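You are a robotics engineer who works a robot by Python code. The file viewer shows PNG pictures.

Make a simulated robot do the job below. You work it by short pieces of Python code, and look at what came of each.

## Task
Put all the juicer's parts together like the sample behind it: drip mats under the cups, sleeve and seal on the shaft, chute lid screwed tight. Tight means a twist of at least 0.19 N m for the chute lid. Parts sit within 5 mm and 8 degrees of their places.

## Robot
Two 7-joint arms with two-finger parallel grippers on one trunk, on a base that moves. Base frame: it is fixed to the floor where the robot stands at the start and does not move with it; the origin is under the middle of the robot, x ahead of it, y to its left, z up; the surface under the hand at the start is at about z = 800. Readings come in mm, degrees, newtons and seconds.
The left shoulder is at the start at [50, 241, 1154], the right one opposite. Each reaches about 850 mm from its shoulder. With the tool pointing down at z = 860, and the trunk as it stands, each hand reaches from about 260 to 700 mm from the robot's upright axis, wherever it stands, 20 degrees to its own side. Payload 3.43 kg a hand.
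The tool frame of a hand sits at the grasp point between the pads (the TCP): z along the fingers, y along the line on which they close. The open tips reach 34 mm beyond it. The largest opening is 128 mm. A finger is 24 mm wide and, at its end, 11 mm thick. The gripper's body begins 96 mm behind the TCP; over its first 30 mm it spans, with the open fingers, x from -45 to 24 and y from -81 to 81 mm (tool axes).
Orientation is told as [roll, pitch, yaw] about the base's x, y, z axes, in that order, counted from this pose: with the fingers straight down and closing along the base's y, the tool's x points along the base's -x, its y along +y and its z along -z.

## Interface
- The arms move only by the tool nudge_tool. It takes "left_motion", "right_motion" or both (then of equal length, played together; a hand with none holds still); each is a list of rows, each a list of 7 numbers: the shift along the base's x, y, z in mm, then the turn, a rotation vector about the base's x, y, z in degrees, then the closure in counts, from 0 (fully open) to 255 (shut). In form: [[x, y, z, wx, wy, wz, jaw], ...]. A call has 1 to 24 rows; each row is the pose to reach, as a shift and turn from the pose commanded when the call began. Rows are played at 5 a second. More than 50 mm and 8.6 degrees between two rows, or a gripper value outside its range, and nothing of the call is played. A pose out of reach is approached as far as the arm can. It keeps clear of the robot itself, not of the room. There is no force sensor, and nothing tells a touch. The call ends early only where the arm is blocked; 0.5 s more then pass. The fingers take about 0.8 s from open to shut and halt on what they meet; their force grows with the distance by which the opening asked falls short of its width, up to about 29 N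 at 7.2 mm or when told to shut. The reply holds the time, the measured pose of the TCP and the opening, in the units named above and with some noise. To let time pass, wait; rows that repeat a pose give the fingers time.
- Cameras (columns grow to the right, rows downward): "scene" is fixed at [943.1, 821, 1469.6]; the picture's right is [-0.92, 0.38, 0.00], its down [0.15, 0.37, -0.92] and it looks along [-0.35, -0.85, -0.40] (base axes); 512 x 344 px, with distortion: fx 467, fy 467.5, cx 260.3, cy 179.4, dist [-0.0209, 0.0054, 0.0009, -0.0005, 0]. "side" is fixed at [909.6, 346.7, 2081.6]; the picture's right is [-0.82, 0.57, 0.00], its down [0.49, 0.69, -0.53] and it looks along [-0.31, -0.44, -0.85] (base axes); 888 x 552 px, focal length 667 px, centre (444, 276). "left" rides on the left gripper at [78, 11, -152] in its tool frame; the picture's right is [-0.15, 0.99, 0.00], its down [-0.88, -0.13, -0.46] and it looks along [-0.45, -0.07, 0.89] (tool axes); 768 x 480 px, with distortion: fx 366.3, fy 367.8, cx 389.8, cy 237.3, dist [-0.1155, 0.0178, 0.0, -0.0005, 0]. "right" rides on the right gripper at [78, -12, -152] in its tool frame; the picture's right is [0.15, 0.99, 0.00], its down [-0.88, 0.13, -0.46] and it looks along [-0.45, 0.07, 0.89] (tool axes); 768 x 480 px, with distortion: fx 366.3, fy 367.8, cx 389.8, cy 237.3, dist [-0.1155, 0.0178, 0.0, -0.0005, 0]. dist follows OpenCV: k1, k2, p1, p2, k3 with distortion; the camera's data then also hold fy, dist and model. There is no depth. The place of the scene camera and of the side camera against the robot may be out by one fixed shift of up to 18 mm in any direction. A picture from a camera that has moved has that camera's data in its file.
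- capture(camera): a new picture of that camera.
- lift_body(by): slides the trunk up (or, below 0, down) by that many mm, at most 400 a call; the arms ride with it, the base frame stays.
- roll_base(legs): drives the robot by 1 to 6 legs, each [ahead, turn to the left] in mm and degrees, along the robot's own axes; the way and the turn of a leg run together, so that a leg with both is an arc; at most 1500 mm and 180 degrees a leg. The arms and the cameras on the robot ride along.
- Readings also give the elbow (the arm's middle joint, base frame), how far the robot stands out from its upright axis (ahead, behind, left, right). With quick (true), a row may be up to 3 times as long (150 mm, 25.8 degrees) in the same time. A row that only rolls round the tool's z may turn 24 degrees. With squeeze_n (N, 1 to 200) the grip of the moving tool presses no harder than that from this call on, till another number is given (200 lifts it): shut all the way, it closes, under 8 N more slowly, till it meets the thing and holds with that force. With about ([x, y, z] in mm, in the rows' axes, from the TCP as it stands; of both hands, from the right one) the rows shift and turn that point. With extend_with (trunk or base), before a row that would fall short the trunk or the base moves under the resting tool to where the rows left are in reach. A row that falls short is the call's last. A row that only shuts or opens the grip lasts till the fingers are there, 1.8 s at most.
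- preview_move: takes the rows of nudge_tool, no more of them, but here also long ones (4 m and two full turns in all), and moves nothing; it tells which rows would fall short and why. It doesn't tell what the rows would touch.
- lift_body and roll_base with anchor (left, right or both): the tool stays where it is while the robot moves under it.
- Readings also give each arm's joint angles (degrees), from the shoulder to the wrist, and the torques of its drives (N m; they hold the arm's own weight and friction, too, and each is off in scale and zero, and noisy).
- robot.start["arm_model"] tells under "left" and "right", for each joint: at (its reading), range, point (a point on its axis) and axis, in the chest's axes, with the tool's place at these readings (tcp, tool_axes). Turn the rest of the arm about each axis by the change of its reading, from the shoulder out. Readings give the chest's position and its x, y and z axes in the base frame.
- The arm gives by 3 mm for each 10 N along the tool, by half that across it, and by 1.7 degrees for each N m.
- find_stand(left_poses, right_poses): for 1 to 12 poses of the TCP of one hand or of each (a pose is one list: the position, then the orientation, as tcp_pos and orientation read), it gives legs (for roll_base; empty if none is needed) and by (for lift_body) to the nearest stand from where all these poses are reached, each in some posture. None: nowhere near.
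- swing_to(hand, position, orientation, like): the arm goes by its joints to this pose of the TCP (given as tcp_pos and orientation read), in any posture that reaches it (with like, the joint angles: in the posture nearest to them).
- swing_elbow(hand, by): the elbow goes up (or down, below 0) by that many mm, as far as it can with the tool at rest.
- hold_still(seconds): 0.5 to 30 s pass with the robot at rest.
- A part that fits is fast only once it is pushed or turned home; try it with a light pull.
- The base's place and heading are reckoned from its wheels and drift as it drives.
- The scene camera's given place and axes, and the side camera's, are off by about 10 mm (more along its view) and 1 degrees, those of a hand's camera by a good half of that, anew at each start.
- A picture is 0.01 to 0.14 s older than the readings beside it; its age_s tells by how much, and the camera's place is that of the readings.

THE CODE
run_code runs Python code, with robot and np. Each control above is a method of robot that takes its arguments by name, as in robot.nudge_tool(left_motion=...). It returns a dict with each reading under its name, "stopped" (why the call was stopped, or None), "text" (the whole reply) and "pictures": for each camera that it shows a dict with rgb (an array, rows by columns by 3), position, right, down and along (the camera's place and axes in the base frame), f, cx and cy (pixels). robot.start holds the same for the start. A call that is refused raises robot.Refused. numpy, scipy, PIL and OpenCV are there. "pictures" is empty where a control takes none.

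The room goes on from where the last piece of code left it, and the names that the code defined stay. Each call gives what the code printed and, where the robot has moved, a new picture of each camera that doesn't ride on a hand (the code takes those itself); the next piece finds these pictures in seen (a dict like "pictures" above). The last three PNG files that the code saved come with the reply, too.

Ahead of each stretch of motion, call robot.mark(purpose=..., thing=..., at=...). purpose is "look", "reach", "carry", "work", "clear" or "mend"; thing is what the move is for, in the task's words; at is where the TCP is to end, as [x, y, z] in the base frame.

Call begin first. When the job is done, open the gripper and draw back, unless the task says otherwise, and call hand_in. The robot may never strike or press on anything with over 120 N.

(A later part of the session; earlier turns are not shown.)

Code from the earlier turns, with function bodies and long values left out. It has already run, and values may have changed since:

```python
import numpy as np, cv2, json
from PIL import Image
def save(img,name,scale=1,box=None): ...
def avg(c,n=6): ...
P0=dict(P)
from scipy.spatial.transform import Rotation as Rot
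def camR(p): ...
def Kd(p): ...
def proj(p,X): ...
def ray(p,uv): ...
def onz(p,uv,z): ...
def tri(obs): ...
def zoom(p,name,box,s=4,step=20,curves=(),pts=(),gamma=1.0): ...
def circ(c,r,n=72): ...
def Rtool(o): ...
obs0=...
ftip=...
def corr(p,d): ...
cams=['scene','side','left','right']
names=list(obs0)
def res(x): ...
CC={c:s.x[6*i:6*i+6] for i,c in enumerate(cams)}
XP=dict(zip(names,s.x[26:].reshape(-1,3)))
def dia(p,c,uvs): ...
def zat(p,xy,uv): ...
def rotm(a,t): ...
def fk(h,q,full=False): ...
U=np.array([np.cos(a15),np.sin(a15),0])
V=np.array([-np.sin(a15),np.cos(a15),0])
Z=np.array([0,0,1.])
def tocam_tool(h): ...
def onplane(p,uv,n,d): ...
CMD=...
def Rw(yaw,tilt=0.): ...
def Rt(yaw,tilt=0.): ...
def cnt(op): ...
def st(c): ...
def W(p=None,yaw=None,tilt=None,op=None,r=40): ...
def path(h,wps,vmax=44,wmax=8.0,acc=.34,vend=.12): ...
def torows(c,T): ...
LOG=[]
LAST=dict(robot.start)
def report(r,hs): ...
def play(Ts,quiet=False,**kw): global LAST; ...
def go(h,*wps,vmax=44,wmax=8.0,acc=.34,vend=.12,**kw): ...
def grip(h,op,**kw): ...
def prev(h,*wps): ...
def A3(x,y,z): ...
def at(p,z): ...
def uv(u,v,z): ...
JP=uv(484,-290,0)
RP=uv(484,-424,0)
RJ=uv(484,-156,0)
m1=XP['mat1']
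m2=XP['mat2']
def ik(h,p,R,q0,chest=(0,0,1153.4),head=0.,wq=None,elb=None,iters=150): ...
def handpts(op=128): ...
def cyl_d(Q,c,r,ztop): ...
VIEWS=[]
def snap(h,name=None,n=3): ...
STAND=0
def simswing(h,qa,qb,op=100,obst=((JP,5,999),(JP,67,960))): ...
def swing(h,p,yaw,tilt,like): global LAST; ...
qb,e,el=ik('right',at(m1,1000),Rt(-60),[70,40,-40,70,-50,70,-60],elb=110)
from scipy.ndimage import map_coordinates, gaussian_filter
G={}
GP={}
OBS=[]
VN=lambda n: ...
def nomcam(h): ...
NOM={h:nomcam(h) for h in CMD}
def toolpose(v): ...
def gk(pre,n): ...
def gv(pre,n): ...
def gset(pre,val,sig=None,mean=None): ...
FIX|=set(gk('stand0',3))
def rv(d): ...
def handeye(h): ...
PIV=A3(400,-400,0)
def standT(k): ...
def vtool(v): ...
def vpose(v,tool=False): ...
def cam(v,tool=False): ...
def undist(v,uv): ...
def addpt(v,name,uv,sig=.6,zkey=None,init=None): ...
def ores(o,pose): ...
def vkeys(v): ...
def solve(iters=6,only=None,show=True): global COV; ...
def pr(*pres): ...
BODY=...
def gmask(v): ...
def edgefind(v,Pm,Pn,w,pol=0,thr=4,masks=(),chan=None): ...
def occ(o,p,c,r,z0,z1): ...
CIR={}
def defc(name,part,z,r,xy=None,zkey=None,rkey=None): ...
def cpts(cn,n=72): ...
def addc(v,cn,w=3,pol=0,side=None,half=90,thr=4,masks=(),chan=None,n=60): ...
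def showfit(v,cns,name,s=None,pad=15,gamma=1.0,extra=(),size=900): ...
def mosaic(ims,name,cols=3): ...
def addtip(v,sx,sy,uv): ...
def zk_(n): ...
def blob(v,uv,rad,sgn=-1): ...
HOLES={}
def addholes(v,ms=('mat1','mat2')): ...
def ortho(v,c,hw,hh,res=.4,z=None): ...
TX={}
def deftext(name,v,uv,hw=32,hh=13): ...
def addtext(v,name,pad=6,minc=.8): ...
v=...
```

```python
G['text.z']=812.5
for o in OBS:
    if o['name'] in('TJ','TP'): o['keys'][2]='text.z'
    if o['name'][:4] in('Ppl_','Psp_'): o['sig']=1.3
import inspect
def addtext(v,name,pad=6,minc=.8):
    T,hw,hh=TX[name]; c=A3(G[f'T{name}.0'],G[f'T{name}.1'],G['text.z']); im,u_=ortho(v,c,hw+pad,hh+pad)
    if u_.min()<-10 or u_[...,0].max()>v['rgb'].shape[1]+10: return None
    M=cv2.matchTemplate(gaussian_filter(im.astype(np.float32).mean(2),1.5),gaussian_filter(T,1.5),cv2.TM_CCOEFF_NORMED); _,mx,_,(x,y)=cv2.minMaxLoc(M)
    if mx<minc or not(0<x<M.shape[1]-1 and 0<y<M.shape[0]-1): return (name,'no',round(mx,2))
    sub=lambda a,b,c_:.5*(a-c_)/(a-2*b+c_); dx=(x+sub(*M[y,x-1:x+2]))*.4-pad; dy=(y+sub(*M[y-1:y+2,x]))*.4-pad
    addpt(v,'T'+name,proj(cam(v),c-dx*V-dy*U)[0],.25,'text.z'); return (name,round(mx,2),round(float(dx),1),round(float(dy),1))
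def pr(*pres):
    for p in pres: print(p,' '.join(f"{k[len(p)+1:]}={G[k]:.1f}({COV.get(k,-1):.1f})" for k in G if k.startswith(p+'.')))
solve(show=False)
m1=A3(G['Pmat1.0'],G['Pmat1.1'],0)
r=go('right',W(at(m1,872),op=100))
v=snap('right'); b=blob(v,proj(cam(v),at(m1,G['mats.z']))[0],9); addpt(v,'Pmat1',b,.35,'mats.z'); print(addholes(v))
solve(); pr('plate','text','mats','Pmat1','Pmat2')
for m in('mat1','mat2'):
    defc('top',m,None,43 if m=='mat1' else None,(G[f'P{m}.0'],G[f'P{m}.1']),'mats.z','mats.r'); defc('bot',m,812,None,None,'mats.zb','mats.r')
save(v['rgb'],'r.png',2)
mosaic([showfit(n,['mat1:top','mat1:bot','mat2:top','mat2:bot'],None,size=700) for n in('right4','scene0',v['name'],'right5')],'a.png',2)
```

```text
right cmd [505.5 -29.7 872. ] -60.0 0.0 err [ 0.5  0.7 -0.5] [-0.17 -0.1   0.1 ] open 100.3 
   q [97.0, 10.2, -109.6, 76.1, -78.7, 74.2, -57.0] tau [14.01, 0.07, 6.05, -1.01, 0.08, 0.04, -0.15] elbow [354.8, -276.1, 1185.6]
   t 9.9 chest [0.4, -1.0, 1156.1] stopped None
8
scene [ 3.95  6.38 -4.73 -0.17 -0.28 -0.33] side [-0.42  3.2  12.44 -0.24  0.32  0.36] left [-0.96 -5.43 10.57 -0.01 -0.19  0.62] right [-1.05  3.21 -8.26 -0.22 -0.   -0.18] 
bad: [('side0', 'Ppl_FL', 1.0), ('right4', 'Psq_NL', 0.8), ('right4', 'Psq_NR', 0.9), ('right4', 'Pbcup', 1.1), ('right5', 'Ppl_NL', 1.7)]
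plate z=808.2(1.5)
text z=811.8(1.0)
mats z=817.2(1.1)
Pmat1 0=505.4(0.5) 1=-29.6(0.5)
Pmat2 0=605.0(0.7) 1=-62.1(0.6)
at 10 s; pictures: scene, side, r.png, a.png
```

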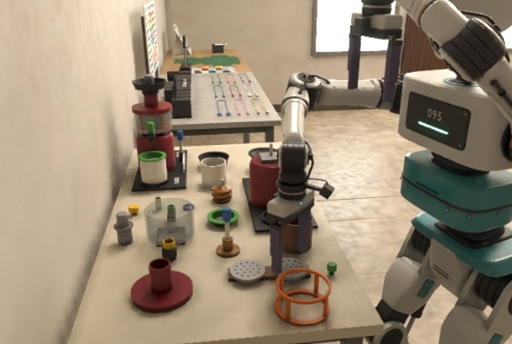

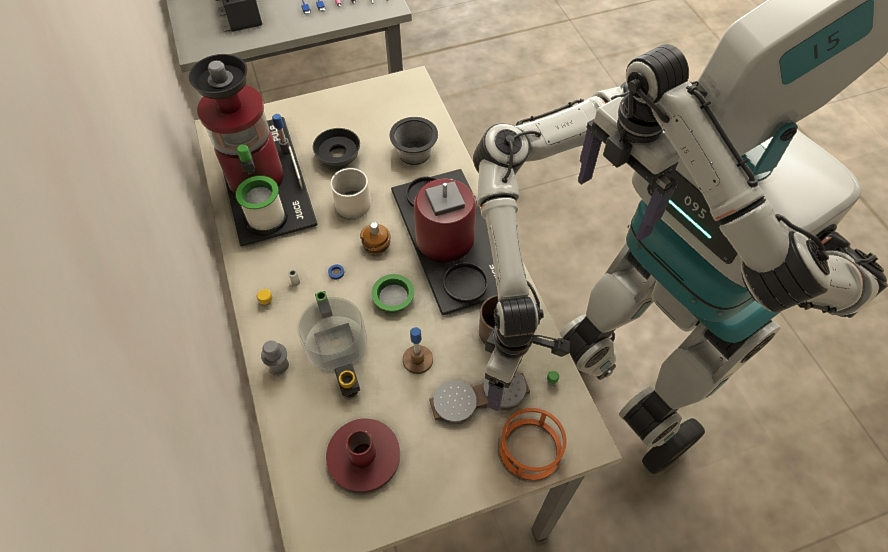

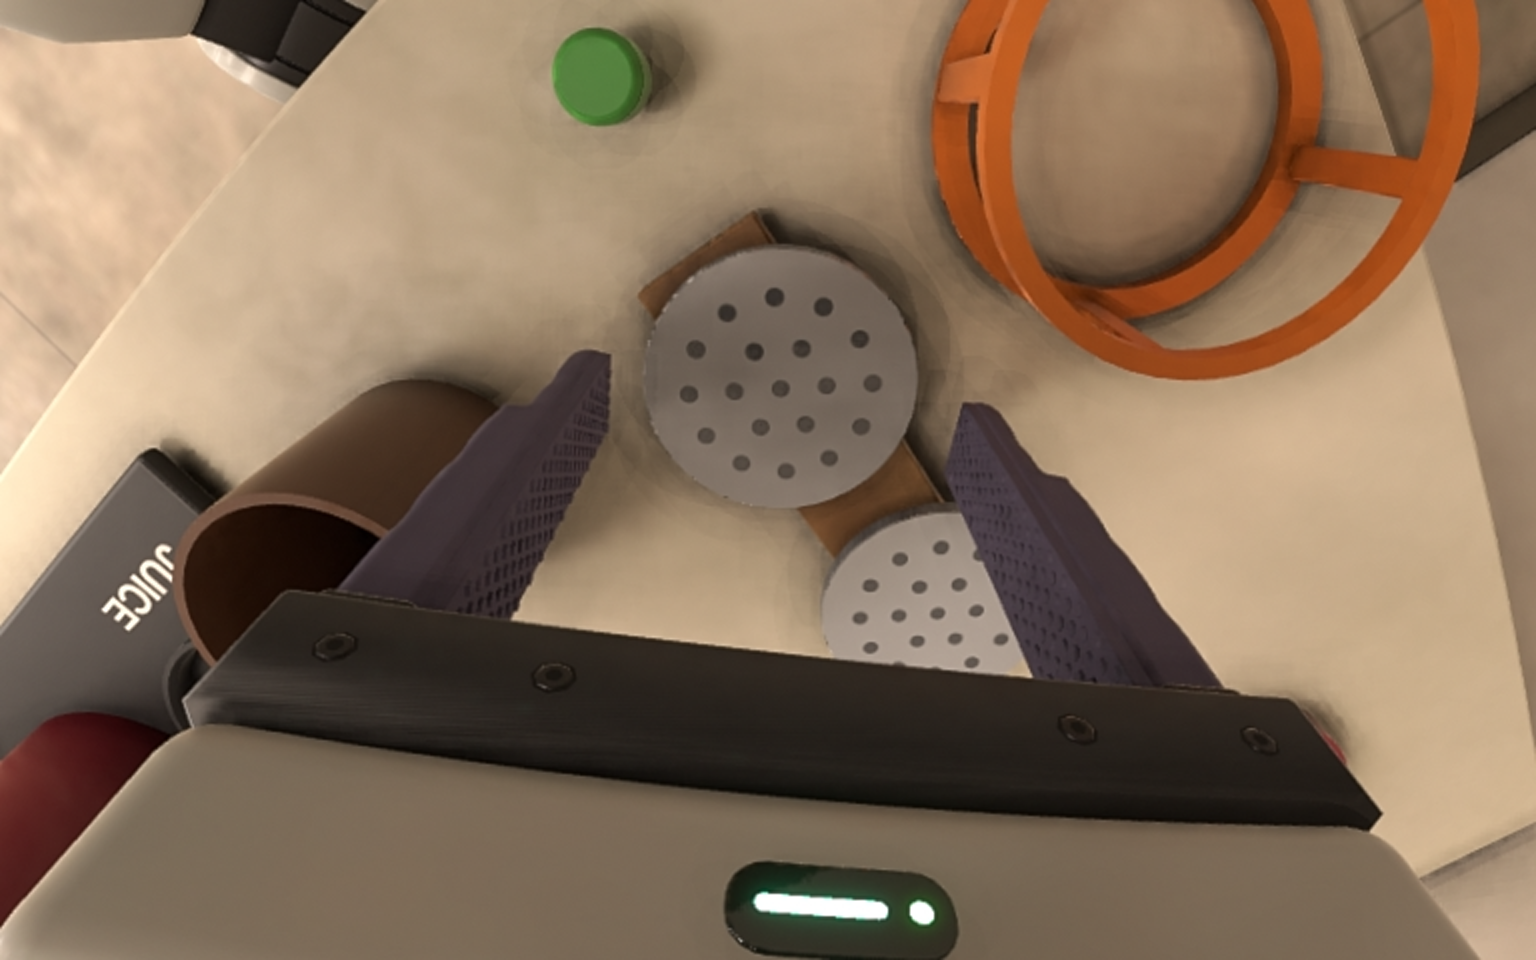

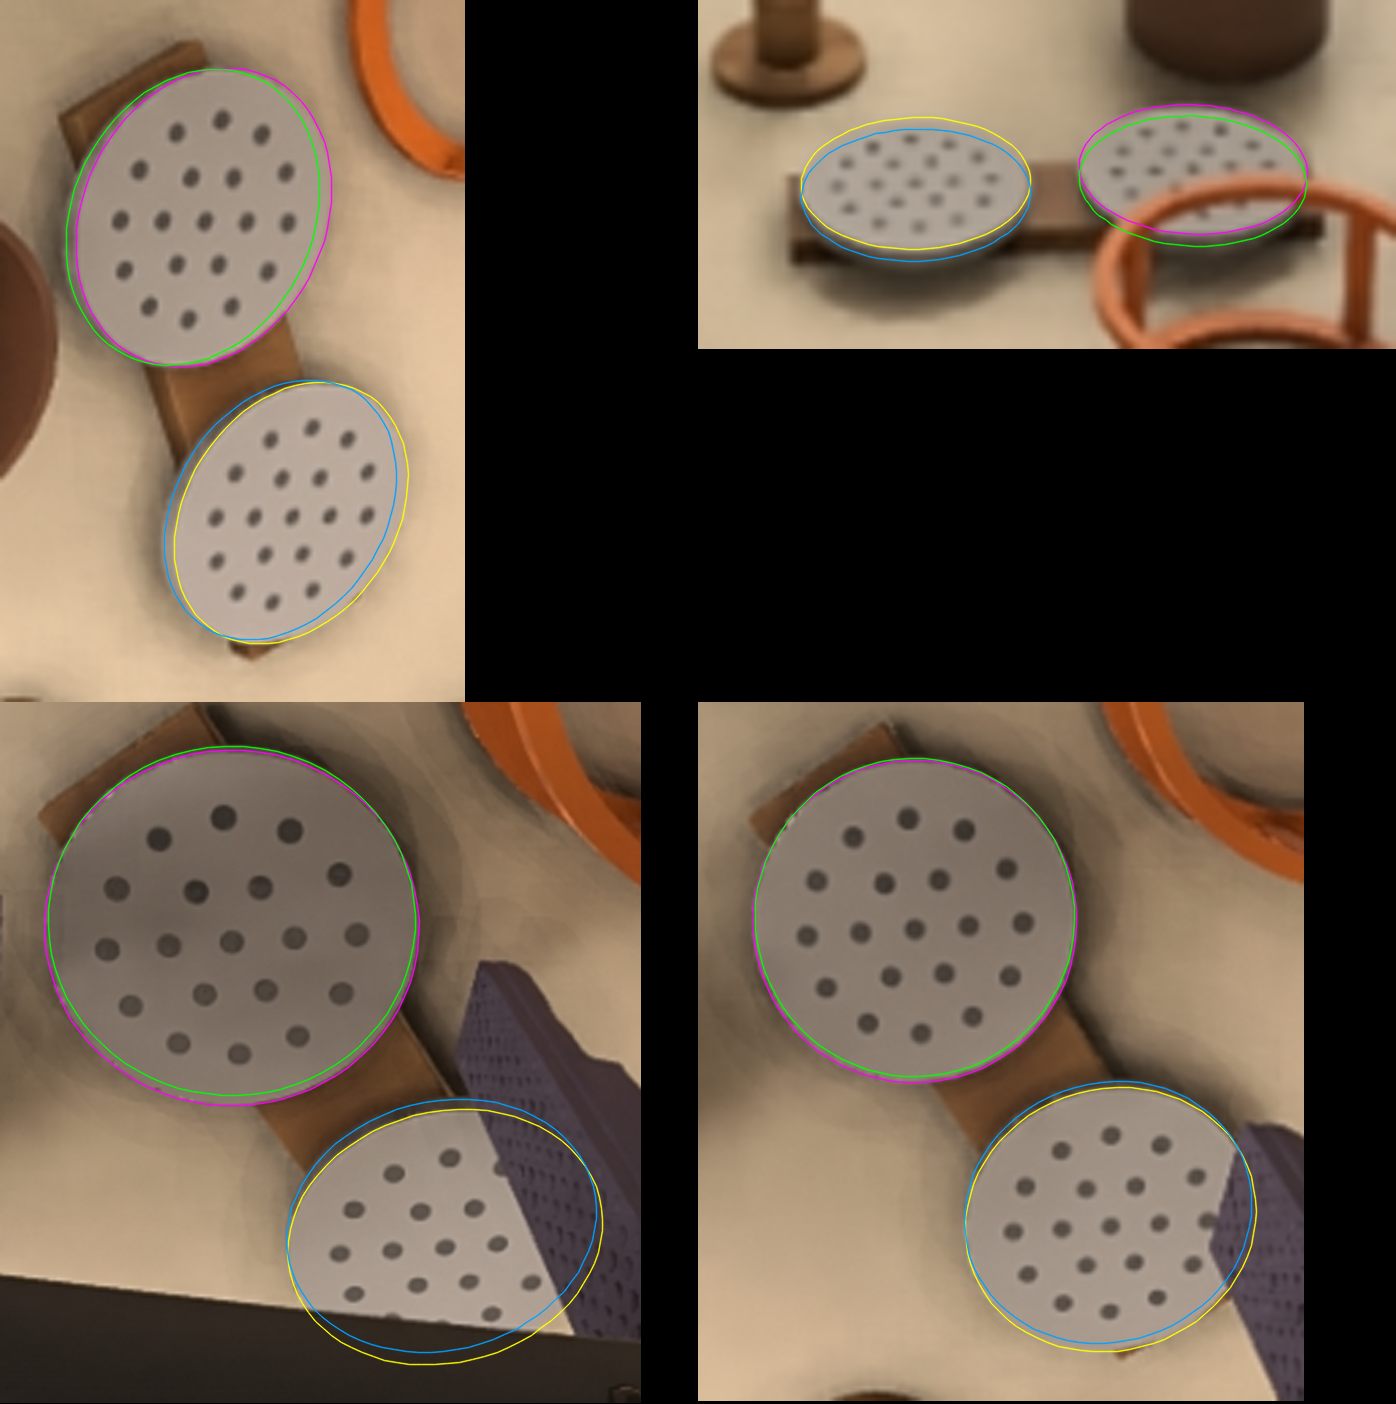

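```python
defc('in','RP',822,45,RP[:2],'ring.z','ring.ri'); defc('out','RP',None,49,None,'ring.z','ring.ro'); defc('fl','RP',811.5,None,None,'ring.zf','ring.ri')
defc('in','RJ',None,None,RJ[:2],'ring.z','ring.ri'); defc('out','RJ',None,None,None,'ring.z','ring.ro'); defc('fl','RJ',None,None,None,'ring.zf','ring.ri')
mosaic([showfit(n,[k+':in',k+':out',k+':fl'],None,size=480,gamma=.6,pad=8) for k in('RP','RJ') for n in('right0','right4','side0')],'a.png',3)
m1=A3(G['Pmat1.0'],G['Pmat1.1'],0)
r=go('right',W(at(m1,846.6)))
r=grip('right',81)
v=snap('right'); save(v['rgb'],'r.png',1.5)
r=prev('right',W(at(m1,965),r=60),W(uv(590,-290,985),yaw=-90,r=120),W(at(RP,975),yaw=-105,r=50),W(at(RP,860)))
```

```text
right cmd [505.4 -29.6 846.6] -60.0 0.0 err [ 0.4 -0.6  0.7] [-0.17 -0.1   0.1 ] open 100.3 
   q [94.4, 9.8, -110.8, 75.3, -80.5, 72.0, -56.9] tau [13.76, -0.53, 5.59, -0.88, 0.06, 0.03, -0.07] elbow [358.8, -276.0, 1173.0]
   t 11.0 chest [0.4, -1.0, 1156.1] stopped None
right cmd [505.4 -29.6 846.6] -60.0 0.0 err [ 0.1 -0.5  1.2] [-0.17 -0.1   0.1 ] open 85.2 
   q [94.5, 9.8, -110.7, 75.4, -80.4, 72.0, -56.9] tau [13.7, -1.16, 5.74, -0.99, 0.08, 0.09, -0.13] elbow [358.8, -276.0, 1173.0]
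   t 12.2 chest [0.4, -1.0, 1156.1] stopped None
20 rows: every row is in reach
at 12 s; pictures: scene, side, a.png, r.png
```

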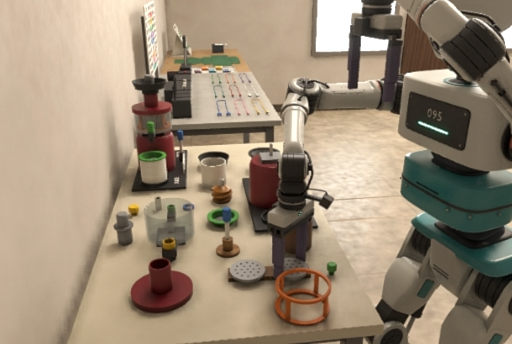

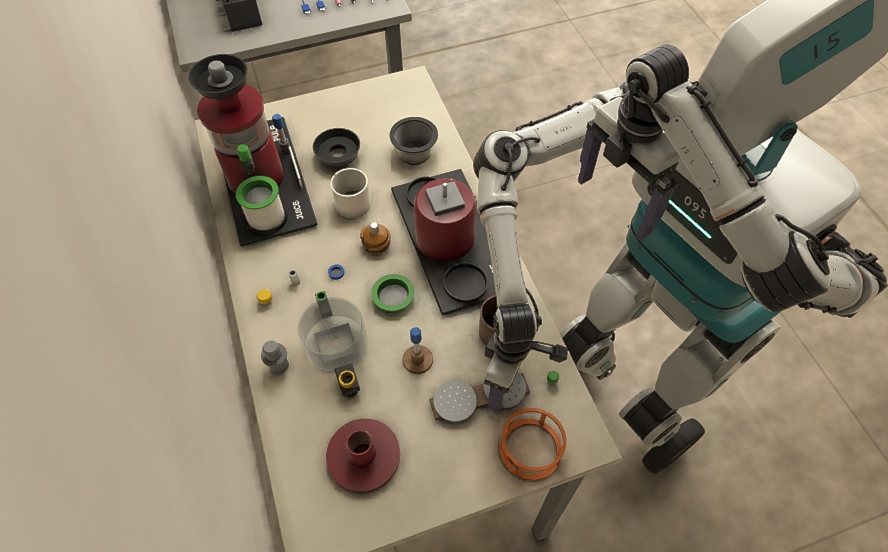

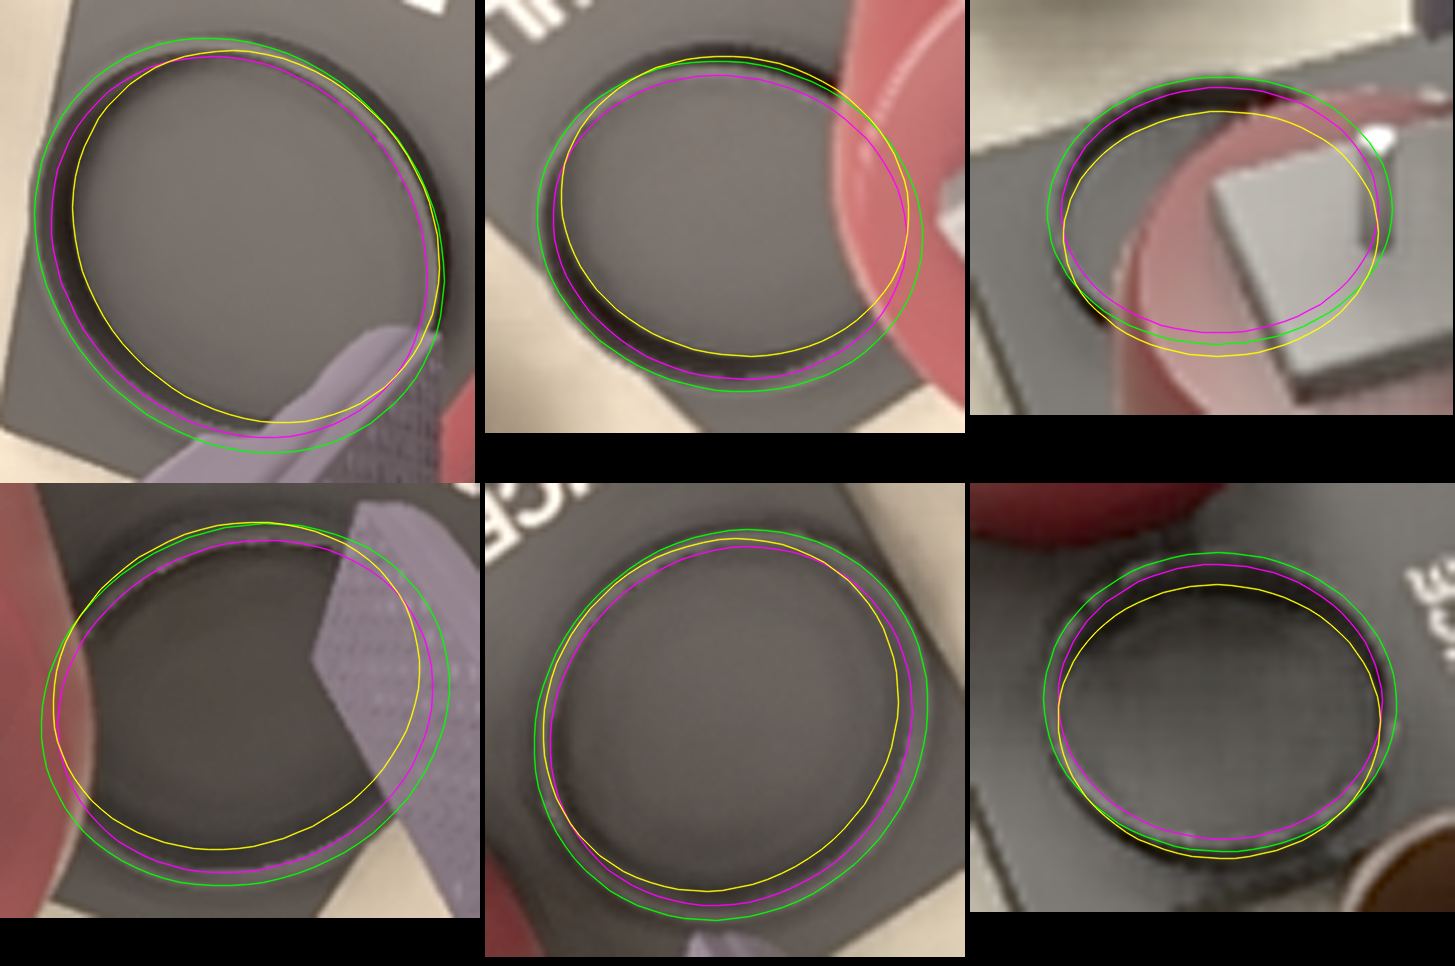

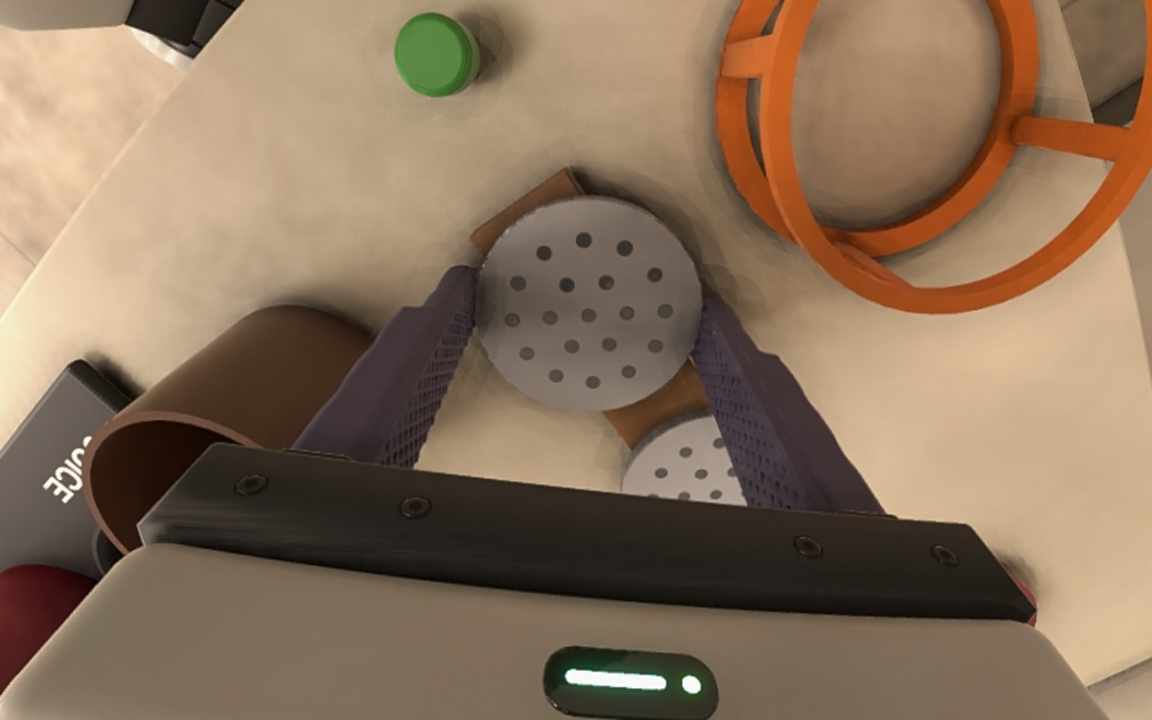

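```python
OB={'motor':(JP,68,951),'square':(JP,47,961),'shaft':(JP,5,1000),'holder':(XP['holder'],12,851),'bcup':(XP['bcup'],43,881),'wcup':(XP['wcup'],43,885),'brush':(XP['brush'],11,925),'stand':(XP['brush'],13,842),
 'auger':(XP['auger'],34,873),'sieve':(XP['sieve'],47,819),'strainer':(XP['strainer'],60,866),'hopper':(XP['hopper'],59,836),'cage':(XP['cage'],61,858),'bowl':(XP['bowl'],66,893),'ysock':(XP['ysock'],22,851),'gsock':(XP['gsock'],15,851),
 'lid':(XP['chute'],71,818),'chute':(XP['chute'],25,879),'pusher':(XP['pusher'],27,888),'yplug':(XP['yplug'],17,828),'gplug':(XP['gplug'],12,825),'sleeve':(XP['sleeve'],9,840),'seal':(XP['seal'],18,808),'mat2':(XP['mat2'],43,817),
 'sample':(A3(672,-819,0),72,1160),'samplecup':(A3(707,-692,0),48,1020),'samplebrush':(A3(570,-854,0),12,935),'card':(A3(585,-790,0),45,860)}
HELD={'left':None,'right':None}
def cylpts(c,r,z0,z1,tilt=0):
    Q=np.vstack([circ((0,0,z),r,24) for z in np.linspace(z0,z1,3)]+[circ((0,0,z0),r/2,12),[[0,0,z0]]])+[c[0],c[1],0]; return Q
def w2s(p):
    Rs,ts=standT(STAND); return Rs.T@(np.array(p,float)-ts)
def s2w(p):
    Rs,ts=standT(STAND); return np.array(p,float)@Rs.T+ts
def sethold(h,c,r,z0,z1):
    HELD[h]=(w2s(A3(c[0],c[1],0))*0+np.array([w2s(q) for q in cylpts(c,r,z0,z1)])-CMD[h]['p'])@Rt(CMD[h]['yaw'],CMD[h]['tilt'])
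def clearance(h,T,skip=(),lim=30):
    T=np.vstack([st(CMD[h]),T]); T=np.vstack([np.linspace(a,b,5)[:-1] for a,b in zip(T[:-1],T[1:])]+[T[-1:]]); out={}
    for i,q in enumerate(T):
        L=handpts(q[5]) if HELD[h] is None else np.vstack([handpts(q[5]),HELD[h]]); Q=s2w(q[:3]+L@Rt(q[3],q[4]).T)
        for k,o in OB.items():
            if k in skip: continue
            d=cyl_d(Q,*o)
            if d<out.get(k,(lim,))[0]: out[k]=(round(float(d)),round(i/4,1))
    return out
def plan(h,*wps,skip=(),**kw):
    T=path(h,wps,**kw); n=len(T); Tp=T if n<=24 else T[np.round(np.linspace(0,n-1,24)).astype(int)]
    r=robot.preview_move(**{h+'_motion':torows(st(CMD[h]),Tp)}); print(n,'rows:',r['text'],'| near:',clearance(h,T,skip)); return T
sethold('right',m1,43,812,817)
T=plan('right',W(at(m1,945),r=70),W(uv(600,-270,1015),yaw=-88,r=130),W(at(RP,1000)+A3(8,-8,0),yaw=-105,r=40),W(at(RP,905)))
```

```text
20 rows: every row is in reach | near: {'cage': (27, 2.0), 'mat2': (19, 0.0), 'motor': (16, 15.8), 'square': (11, 14.8), 'shaft': (29, 12.8)}
at 12 s; pictures: scene, side
```

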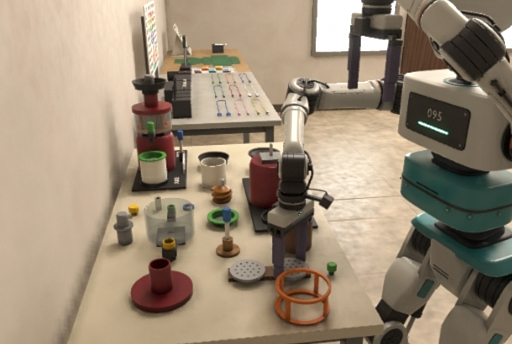

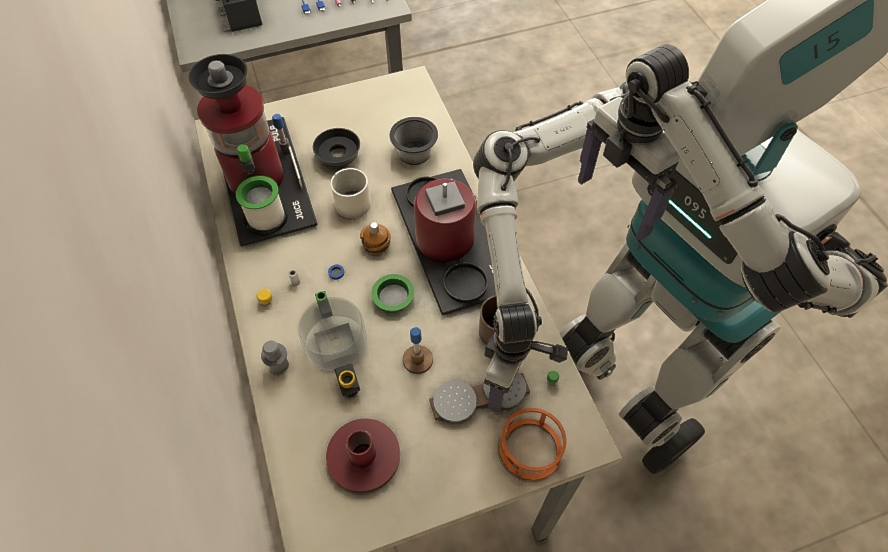

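```python
wp=[W(at(m1,945),r=70),W(uv(625,-230,1010),yaw=-85,r=100),W(uv(590,-440,990),yaw=-105,r=60),W(at(RP,950)-4*V,r=40),W(at(RP,905))]
T=plan('right',*wp)
T2=plan('right',*wp,W(at(RP,857),r=0),W(at(RP,930)-4*V),W(uv(600,-440,980),r=60),W(uv(610,-200,1000),yaw=-80,r=60),W(at(m2,990),yaw=-60),W(at(m2,847)))
```

```text
21 rows: every row is in reach | near: {'cage': (27, 2.0), 'mat2': (19, 0.0), 'motor': (19, 13.2), 'square': (30, 12.8)}
41 rows: every row is in reach | near: {'cage': (27, 2.0), 'mat2': (0, 40.2), 'motor': (7, 27.2), 'square': (22, 27.5)}
at 12 s; pictures: scene, side
```

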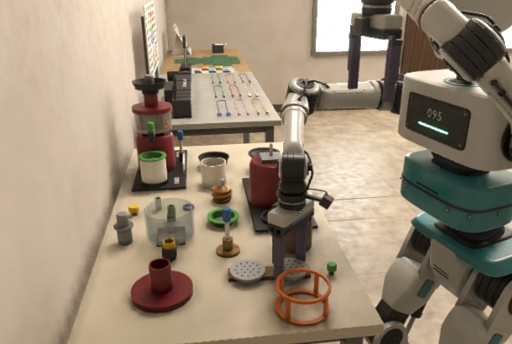

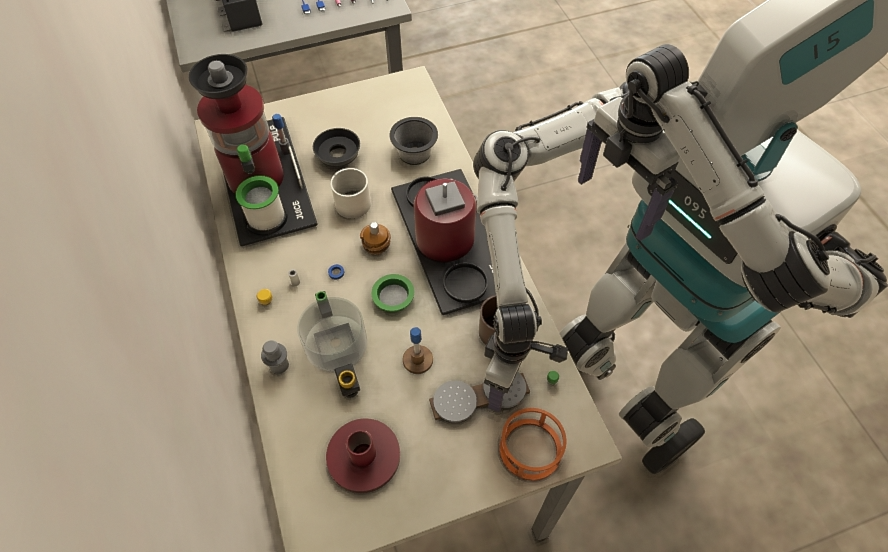

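```python
robot.mark(purpose='carry',thing='drip mat',at=list(map(float,at(RP,857))))
r=play({'right':T})
v=snap('right'); print(v['name'],addtext(v,'P'),addtext(v,'J'))
zoom(v,'r.png',(0,0,768,480),2,40,curves=[proj(cam(v),cpts(k)) for k in('RP:in','RP:out')],gamma=.7)
```

```text
right cmd [ 357.8 -534.8  905. ] -105.0 0.0 err [0.8 0.2 0.3] [-0.03 -0.1  -0.1 ] open 85.2 
   q [112.5, 92.5, -113.6, 99.3, -91.3, 88.9, -67.9] tau [4.55, -4.82, 6.62, 0.6, 0.04, -0.06, -0.13] elbow [56.8, -551.2, 1147.6]
   t 16.9 chest [-0.0, 0.0, 1152.7] stopped None
right8 ('P', 0.85, 1.2, 1.6) None
at 17 s; pictures: scene, side, r.png
```

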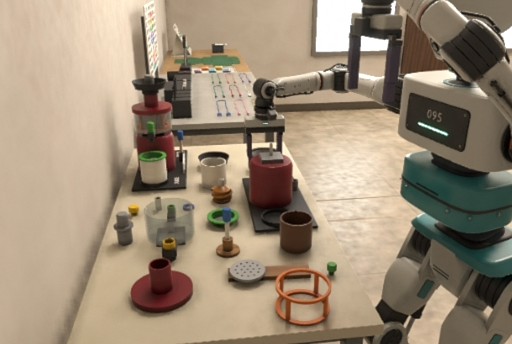

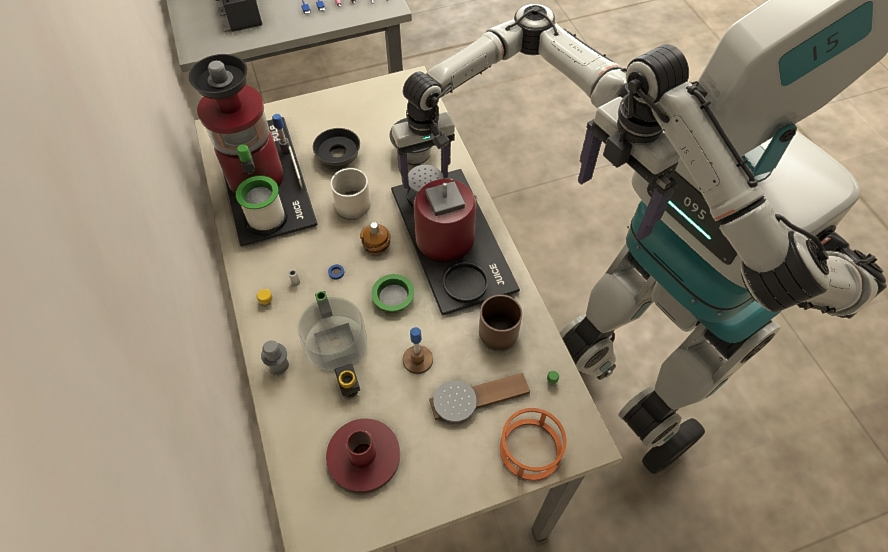

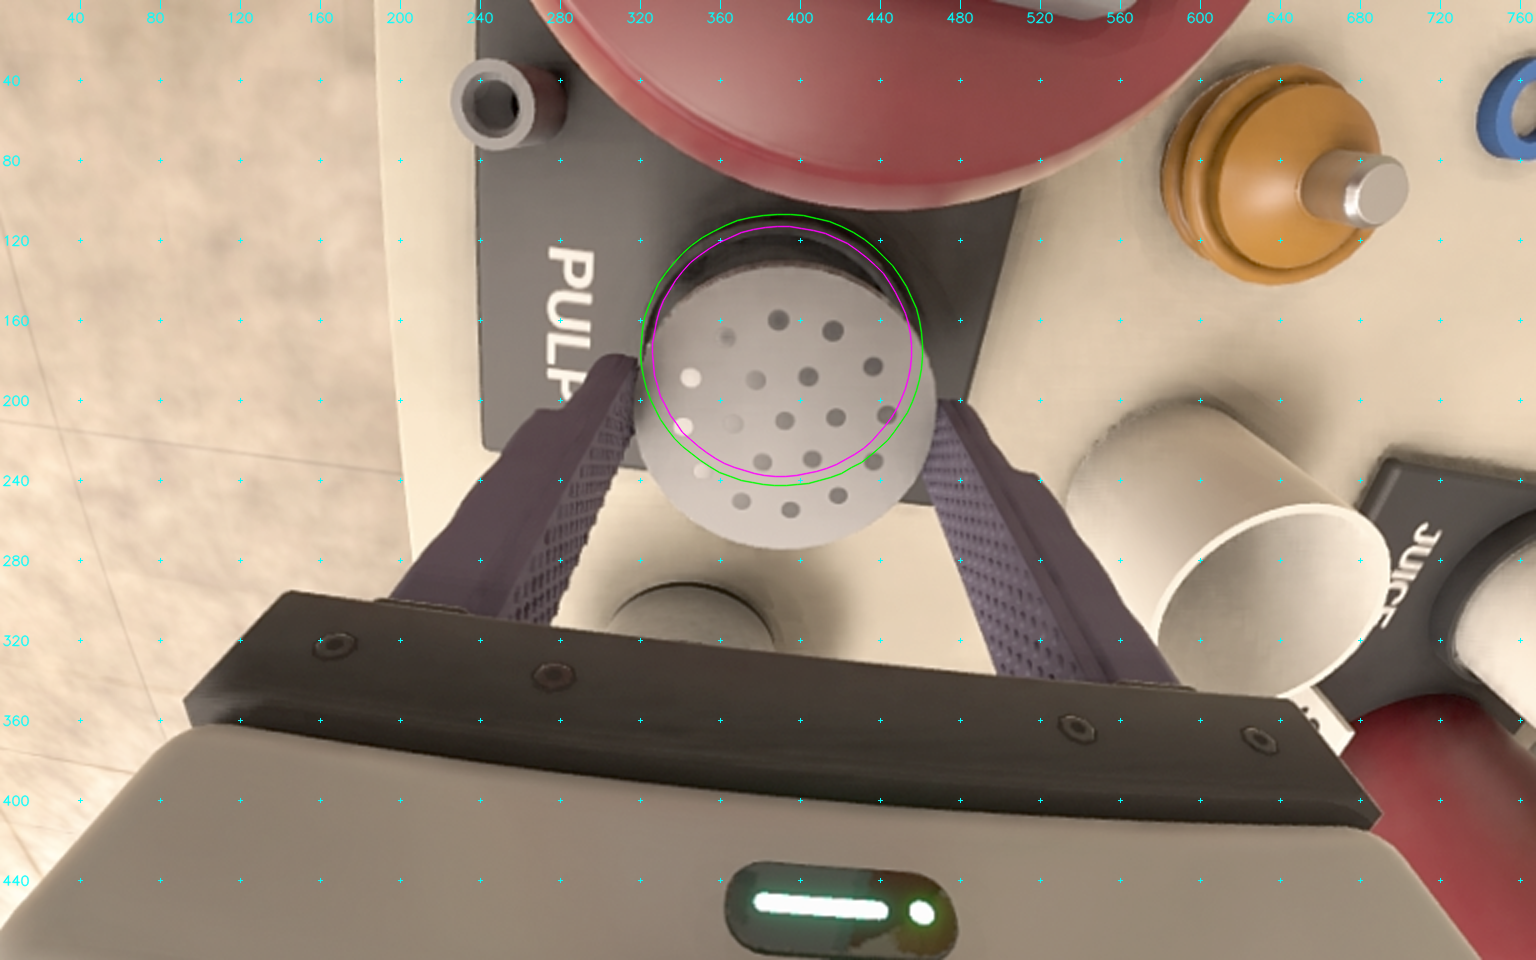

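```python
v8=v
OBS[:]=[o for o in OBS if not(o['v'] is v8 and o['name']=='TP')]
defc('out','holder',G['Pholder.2'],11.5,gv('Pholder',2)); defc('in','holder',None,7.5,None,'holder.z_out')
MOT=(JP,69,800,951)
def ringobs(n,k,masks=(),w=2.5):
    return [addc(n,k+':in',w,1,'far',75,2,masks),addc(n,k+':fl',w,-1,'far',65,2,masks),addc(n,k+':out',w,-1,'near',70,2,masks)]
HM=(RP,45,868,877)
for it in range(2):
    for n in('right0','right4','left0'):
        for k in('RP','RJ'):
            if (n,k)!=('left0','RP'): ringobs(n,k,[MOT])
    ringobs('side0','RJ',[MOT],1.5)
    addc(v8,'RP:in',2.5,1,None,90,2,[HM,MOT]); 
    for n in('right0','right4','right5','right8'):
        addc(n,'holder:in',2.5,1,n=24); addc(n,'holder:out',2.5,-1,'far' if n!='right0' else None,110,n=24)
    addpt(v8,'Pauger',(688.5,95.5),1)
    solve()
print(addtext(v8,'P')); pr('RP','RJ','ring','holder','text','plate','mats')
print(np.round(gv('dv_right8',6),2))
OBS[:]=[o for o in OBS if not(o['v'] is v8 and o['name']=='TP')]
mosaic([showfit(n,[k+':in',k+':out',k+':fl'],None,size=480,gamma=.6,pad=8) for n,k in(('right0','RP'),('right8','RP'),('right4','RJ'))]+[showfit(n,['holder:in','holder:out'],None,size=480,pad=8) for n in('right0','right8','right4')],'a.png',3)
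def matpose(v,guess=(0,0,30)):
    c=cam(v,True); g=np.array(guess,float); b=blob(v,proj(c,g)[0],7); 
    a=np.linspace(0,2*np.pi,60,endpoint=False); return b,[np.round(onz(c,b,z)[0],1) for z in(28,29,30,31)]
print(matpose(v8),matpose(VN('right7')))
t,R=vtool(VN('right7')); print('at grasp',R.T@(A3(G['Pmat1.0'],G['Pmat1.1'],G['mats.z'])-t))
```

```text
scene [ 3.48  5.28 -3.45 -0.12 -0.32 -0.37] side [-0.8   2.14 13.44 -0.2   0.28  0.29] left [-0.98 -5.45 10.51  0.   -0.2   0.53] right [-1.33  3.38 -8.34 -0.29 -0.07 -0.29] 
bad: [('side0', 'Ppl_FL', 1.2), ('right4', 'Psq_NR', 1.0), ('right4', 'Pbcup', 1.1), ('right5', 'Ppl_NL', 1.4), ('right4', 'tip', 0.9), ('right8', 'holder:in', 1.6)]
scene [ 2.7   5.59 -3.6  -0.14 -0.37 -0.39] side [-0.85  2.06 13.19 -0.2   0.27  0.24] left [-0.94 -5.41 10.35 -0.01 -0.19  0.48] right [-1.24  3.32 -8.42 -0.3  -0.05 -0.35] 
bad: [('side0', 'Ppl_FL', 1.2), ('right4', 'Psq_NR', 1.0), ('right4', 'Pbcup', 1.0), ('right5', 'Ppl_NL', 1.4), ('right4', 'tip', 1.0), ('left0', 'RJ:fl', 1.4), ('side0', 'RJ:in', 0.8), ('right8', 'holder:in', 1.2)]
('P', 0.85, 0.6, -0.9)
RP x=355.5(0.5) y=-534.7(0.6)
RJ x=426.3(0.4) y=-274.9(0.4)
ring z=822.0(1.1) ri=44.2(0.2) ro=48.0(0.2) zf=811.3(1.1)
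holder x=288.3(0.4) y=-442.0(0.4) z_out=846.1(1.0) r_out=12.1(0.1) r_in=7.7(0.1)
text z=811.6(0.9)
plate z=807.6(1.4)
mats z=817.8(1.0) r=43.0(-1.0) zb=812.0(-1.0)
[ 0.93  0.21 -0.22 -0.01 -0.02  0.02]
(array([392.13932876, 209.85254797]), [array([ 0.8,  0.3, 28. ]), array([ 0.4,  0.4, 29. ]), array([-0. ,  0.4, 30. ]), array([-0.4,  0.5, 31. ])]) (array([391.8674673 , 209.73858031]), [array([ 0.9,  0.1, 28. ]), array([ 0.5,  0.2, 29. ]), array([ 0. ,  0.3, 30. ]), array([-0.4,  0.3, 31. ])])
at grasp [ 0.71263739  0.30627693 29.14509902]
at 17 s; pictures: a.png
```

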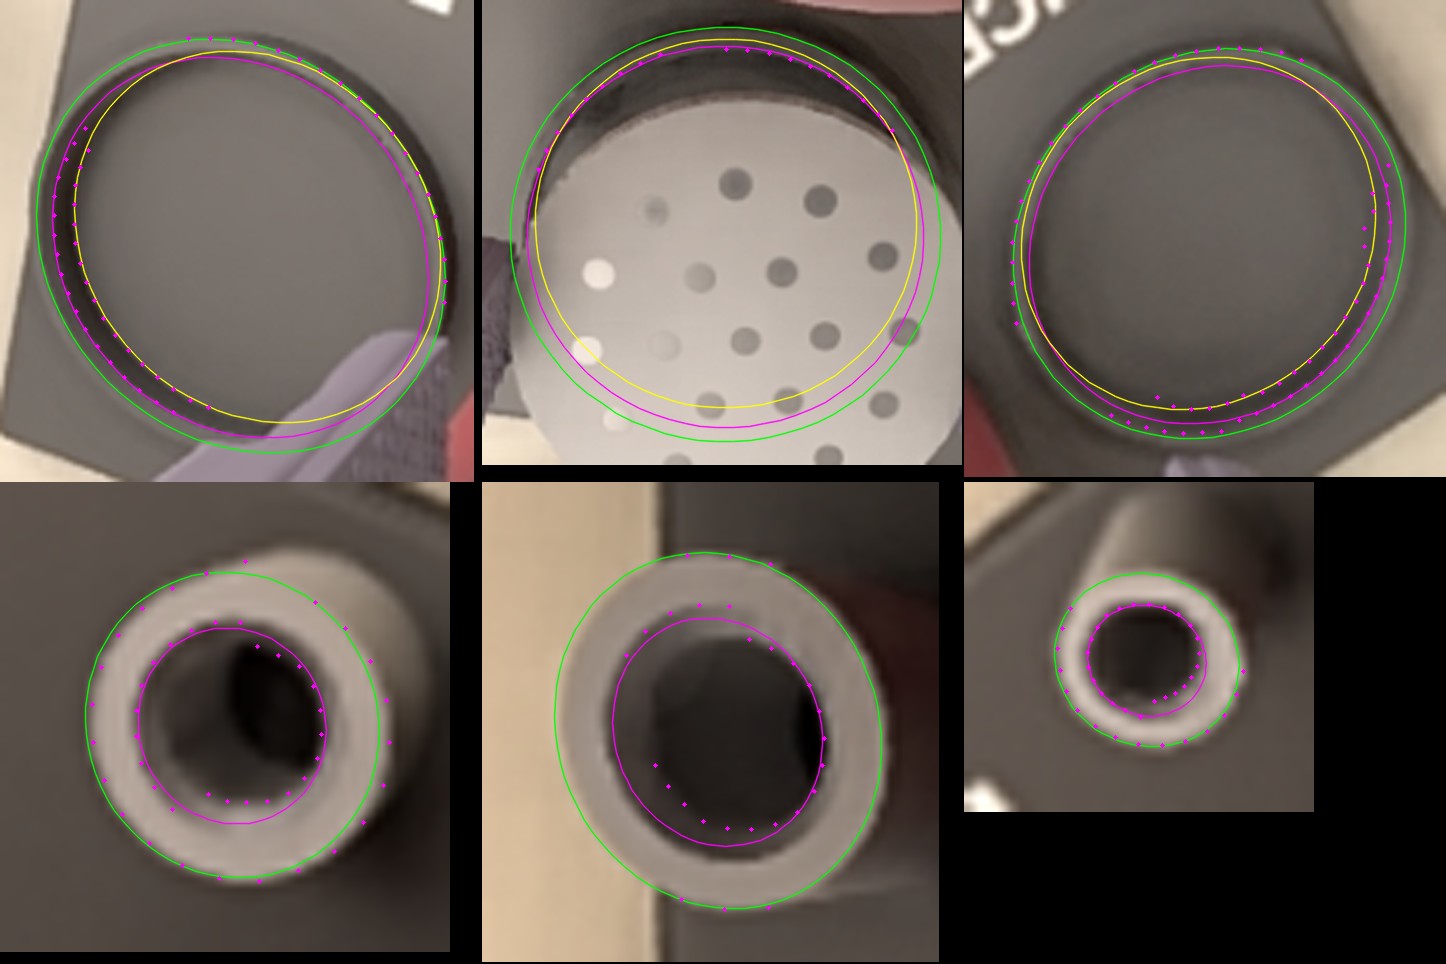

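```python
OBS[:]=[o for o in OBS if o['name']!='holder:in']; solve(show=False)
def xy(p): return A3(G[p+'.x'],G[p+'.y'],0)
def delta(v,held,target):
    t,R=vtool(v); Rs,ts=standT(v['stand']); return Rs.T@(np.array(target)-(t+R@np.array(held)))
d=delta(v8,(.4,.4,29.1),xy('RP')); print(d)
r=go('right',W(at(CMD['right']['p']+d,858)))
v=snap('right'); print(v['name'],addtext(v,'P'))
zoom(v,'r.png',(280,110,510,310),6,0,curves=[proj(cam(v),cpts(k)) for k in('RP:in','RP:out')],gamma=.55)
```

```text
[  -4.04882591   -0.53853419 -876.10537876]
right cmd [ 353.7 -535.4  858. ] -105.0 0.0 err [0.1 0.8 2.3] [-0.1   0.03  0.1 ] open 85.2 
   q [107.2, 92.1, -116.7, 98.8, -92.1, 80.7, -68.0] tau [2.32, -4.31, 4.61, 0.66, 0.27, -0.31, -0.1] elbow [58.0, -551.4, 1146.3]
   t 18.0 chest [-0.3, -0.6, 1153.1] stopped None
right9 ('P', 'no', 0.66)
at 18 s; pictures: scene, side, r.png
```

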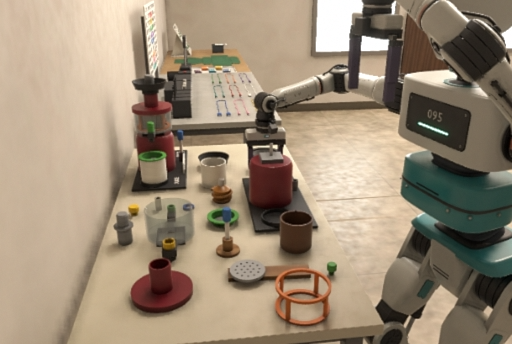

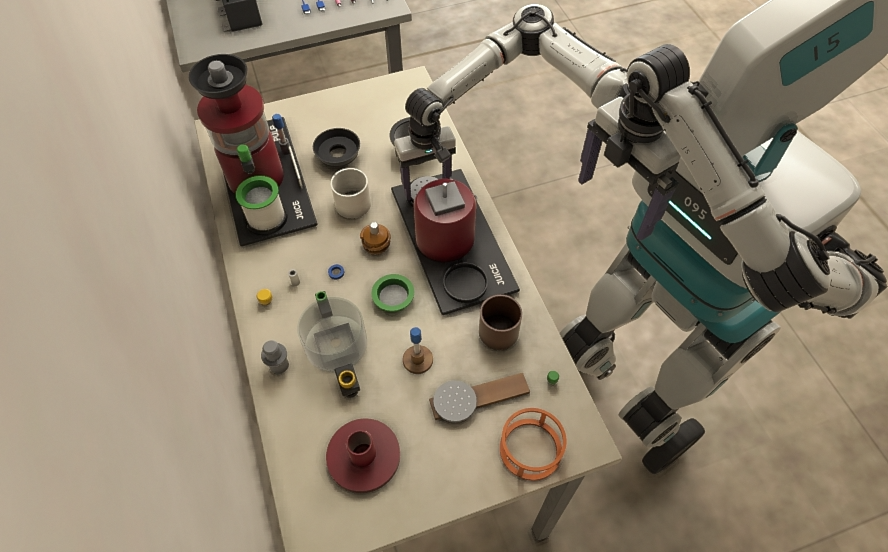

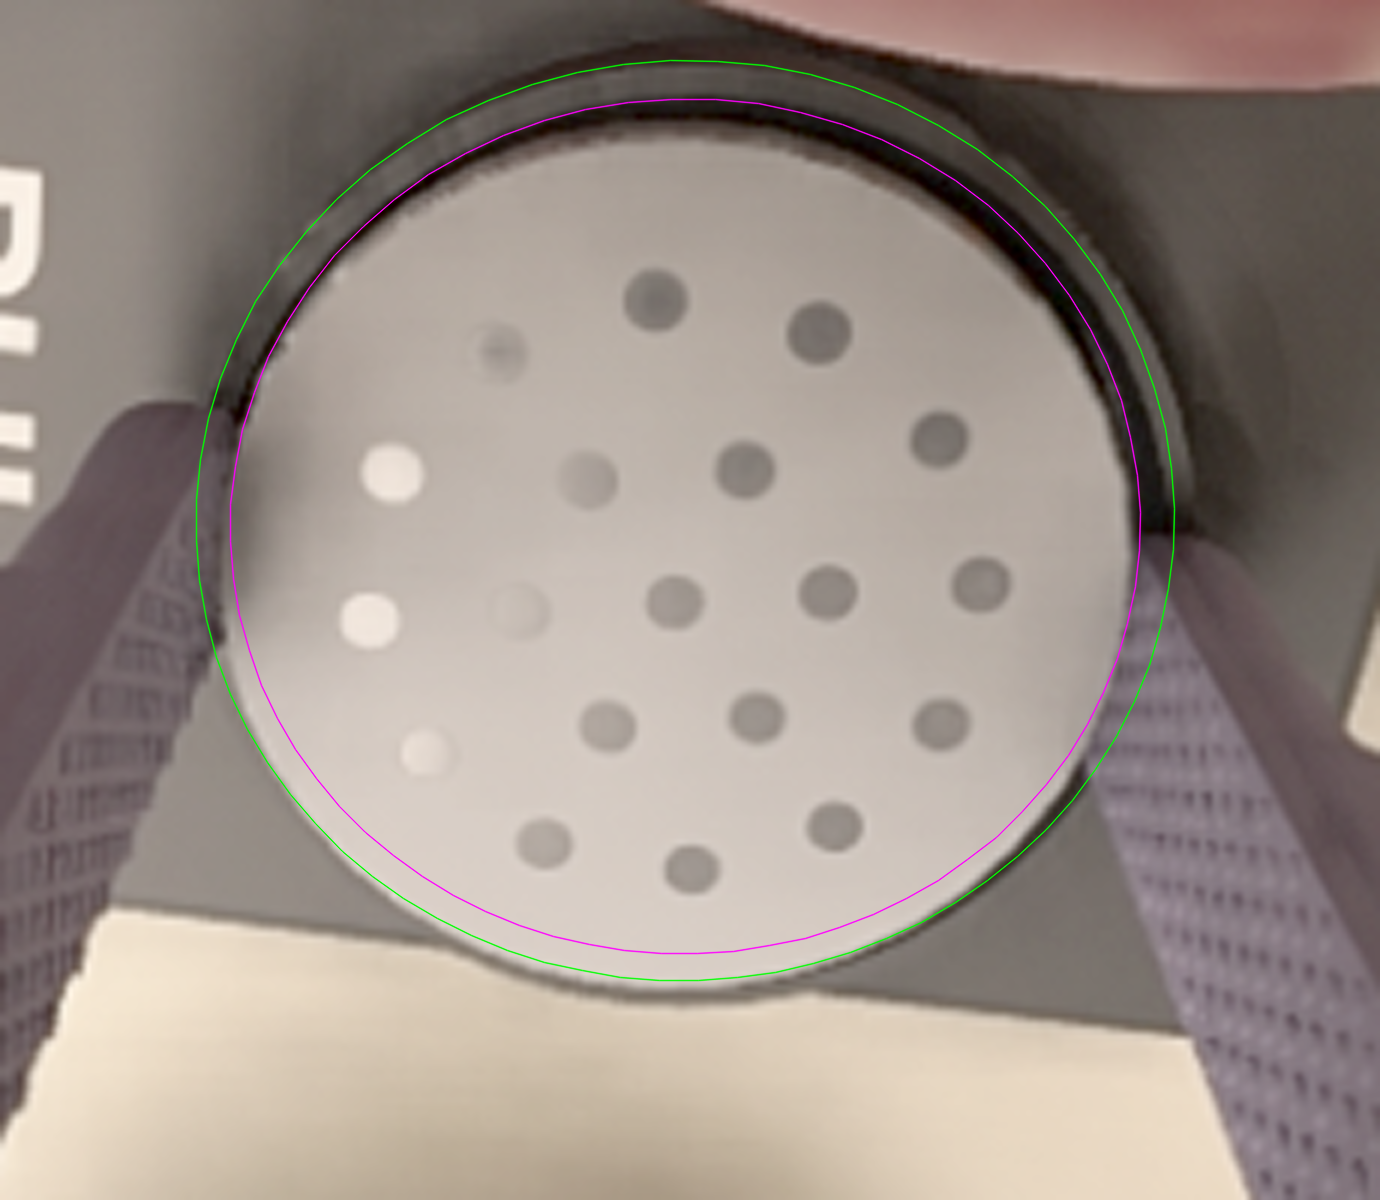

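```python
v9=v; c=cam(v9,True)
zoom(v9,'a.png',(300,108,395,190),13,10,gamma=.45)
zoom(v9,'b.png',(400,108,495,205),13,10,gamma=.45)
im,_=None,None
def orthot(v,z,hw=60,res=.1,gamma=.5,cen=(0,0)):
    a=np.arange(-hw,hw,res); Q=np.stack(np.broadcast_arrays(cen[0]-a[:,None],cen[1]+a[None,:],z),-1)
    u_=proj(cam(v,True),Q.reshape(-1,3)).reshape(len(a),len(a),2).astype(np.float32)
    im=cv2.remap(v['rgb'],u_[...,0],u_[...,1],cv2.INTER_CUBIC); return np.ascontiguousarray((255*(im/255.)**gamma).astype(np.uint8))
im=orthot(v9,34)
for rr in(44,47,50): cv2.circle(im,(600,600),rr*10,(0,255,0),1,cv2.LINE_AA)
Image.fromarray(im).save('c.png')
```

```text
at 18 s; pictures: a.png, b.png, c.png
```

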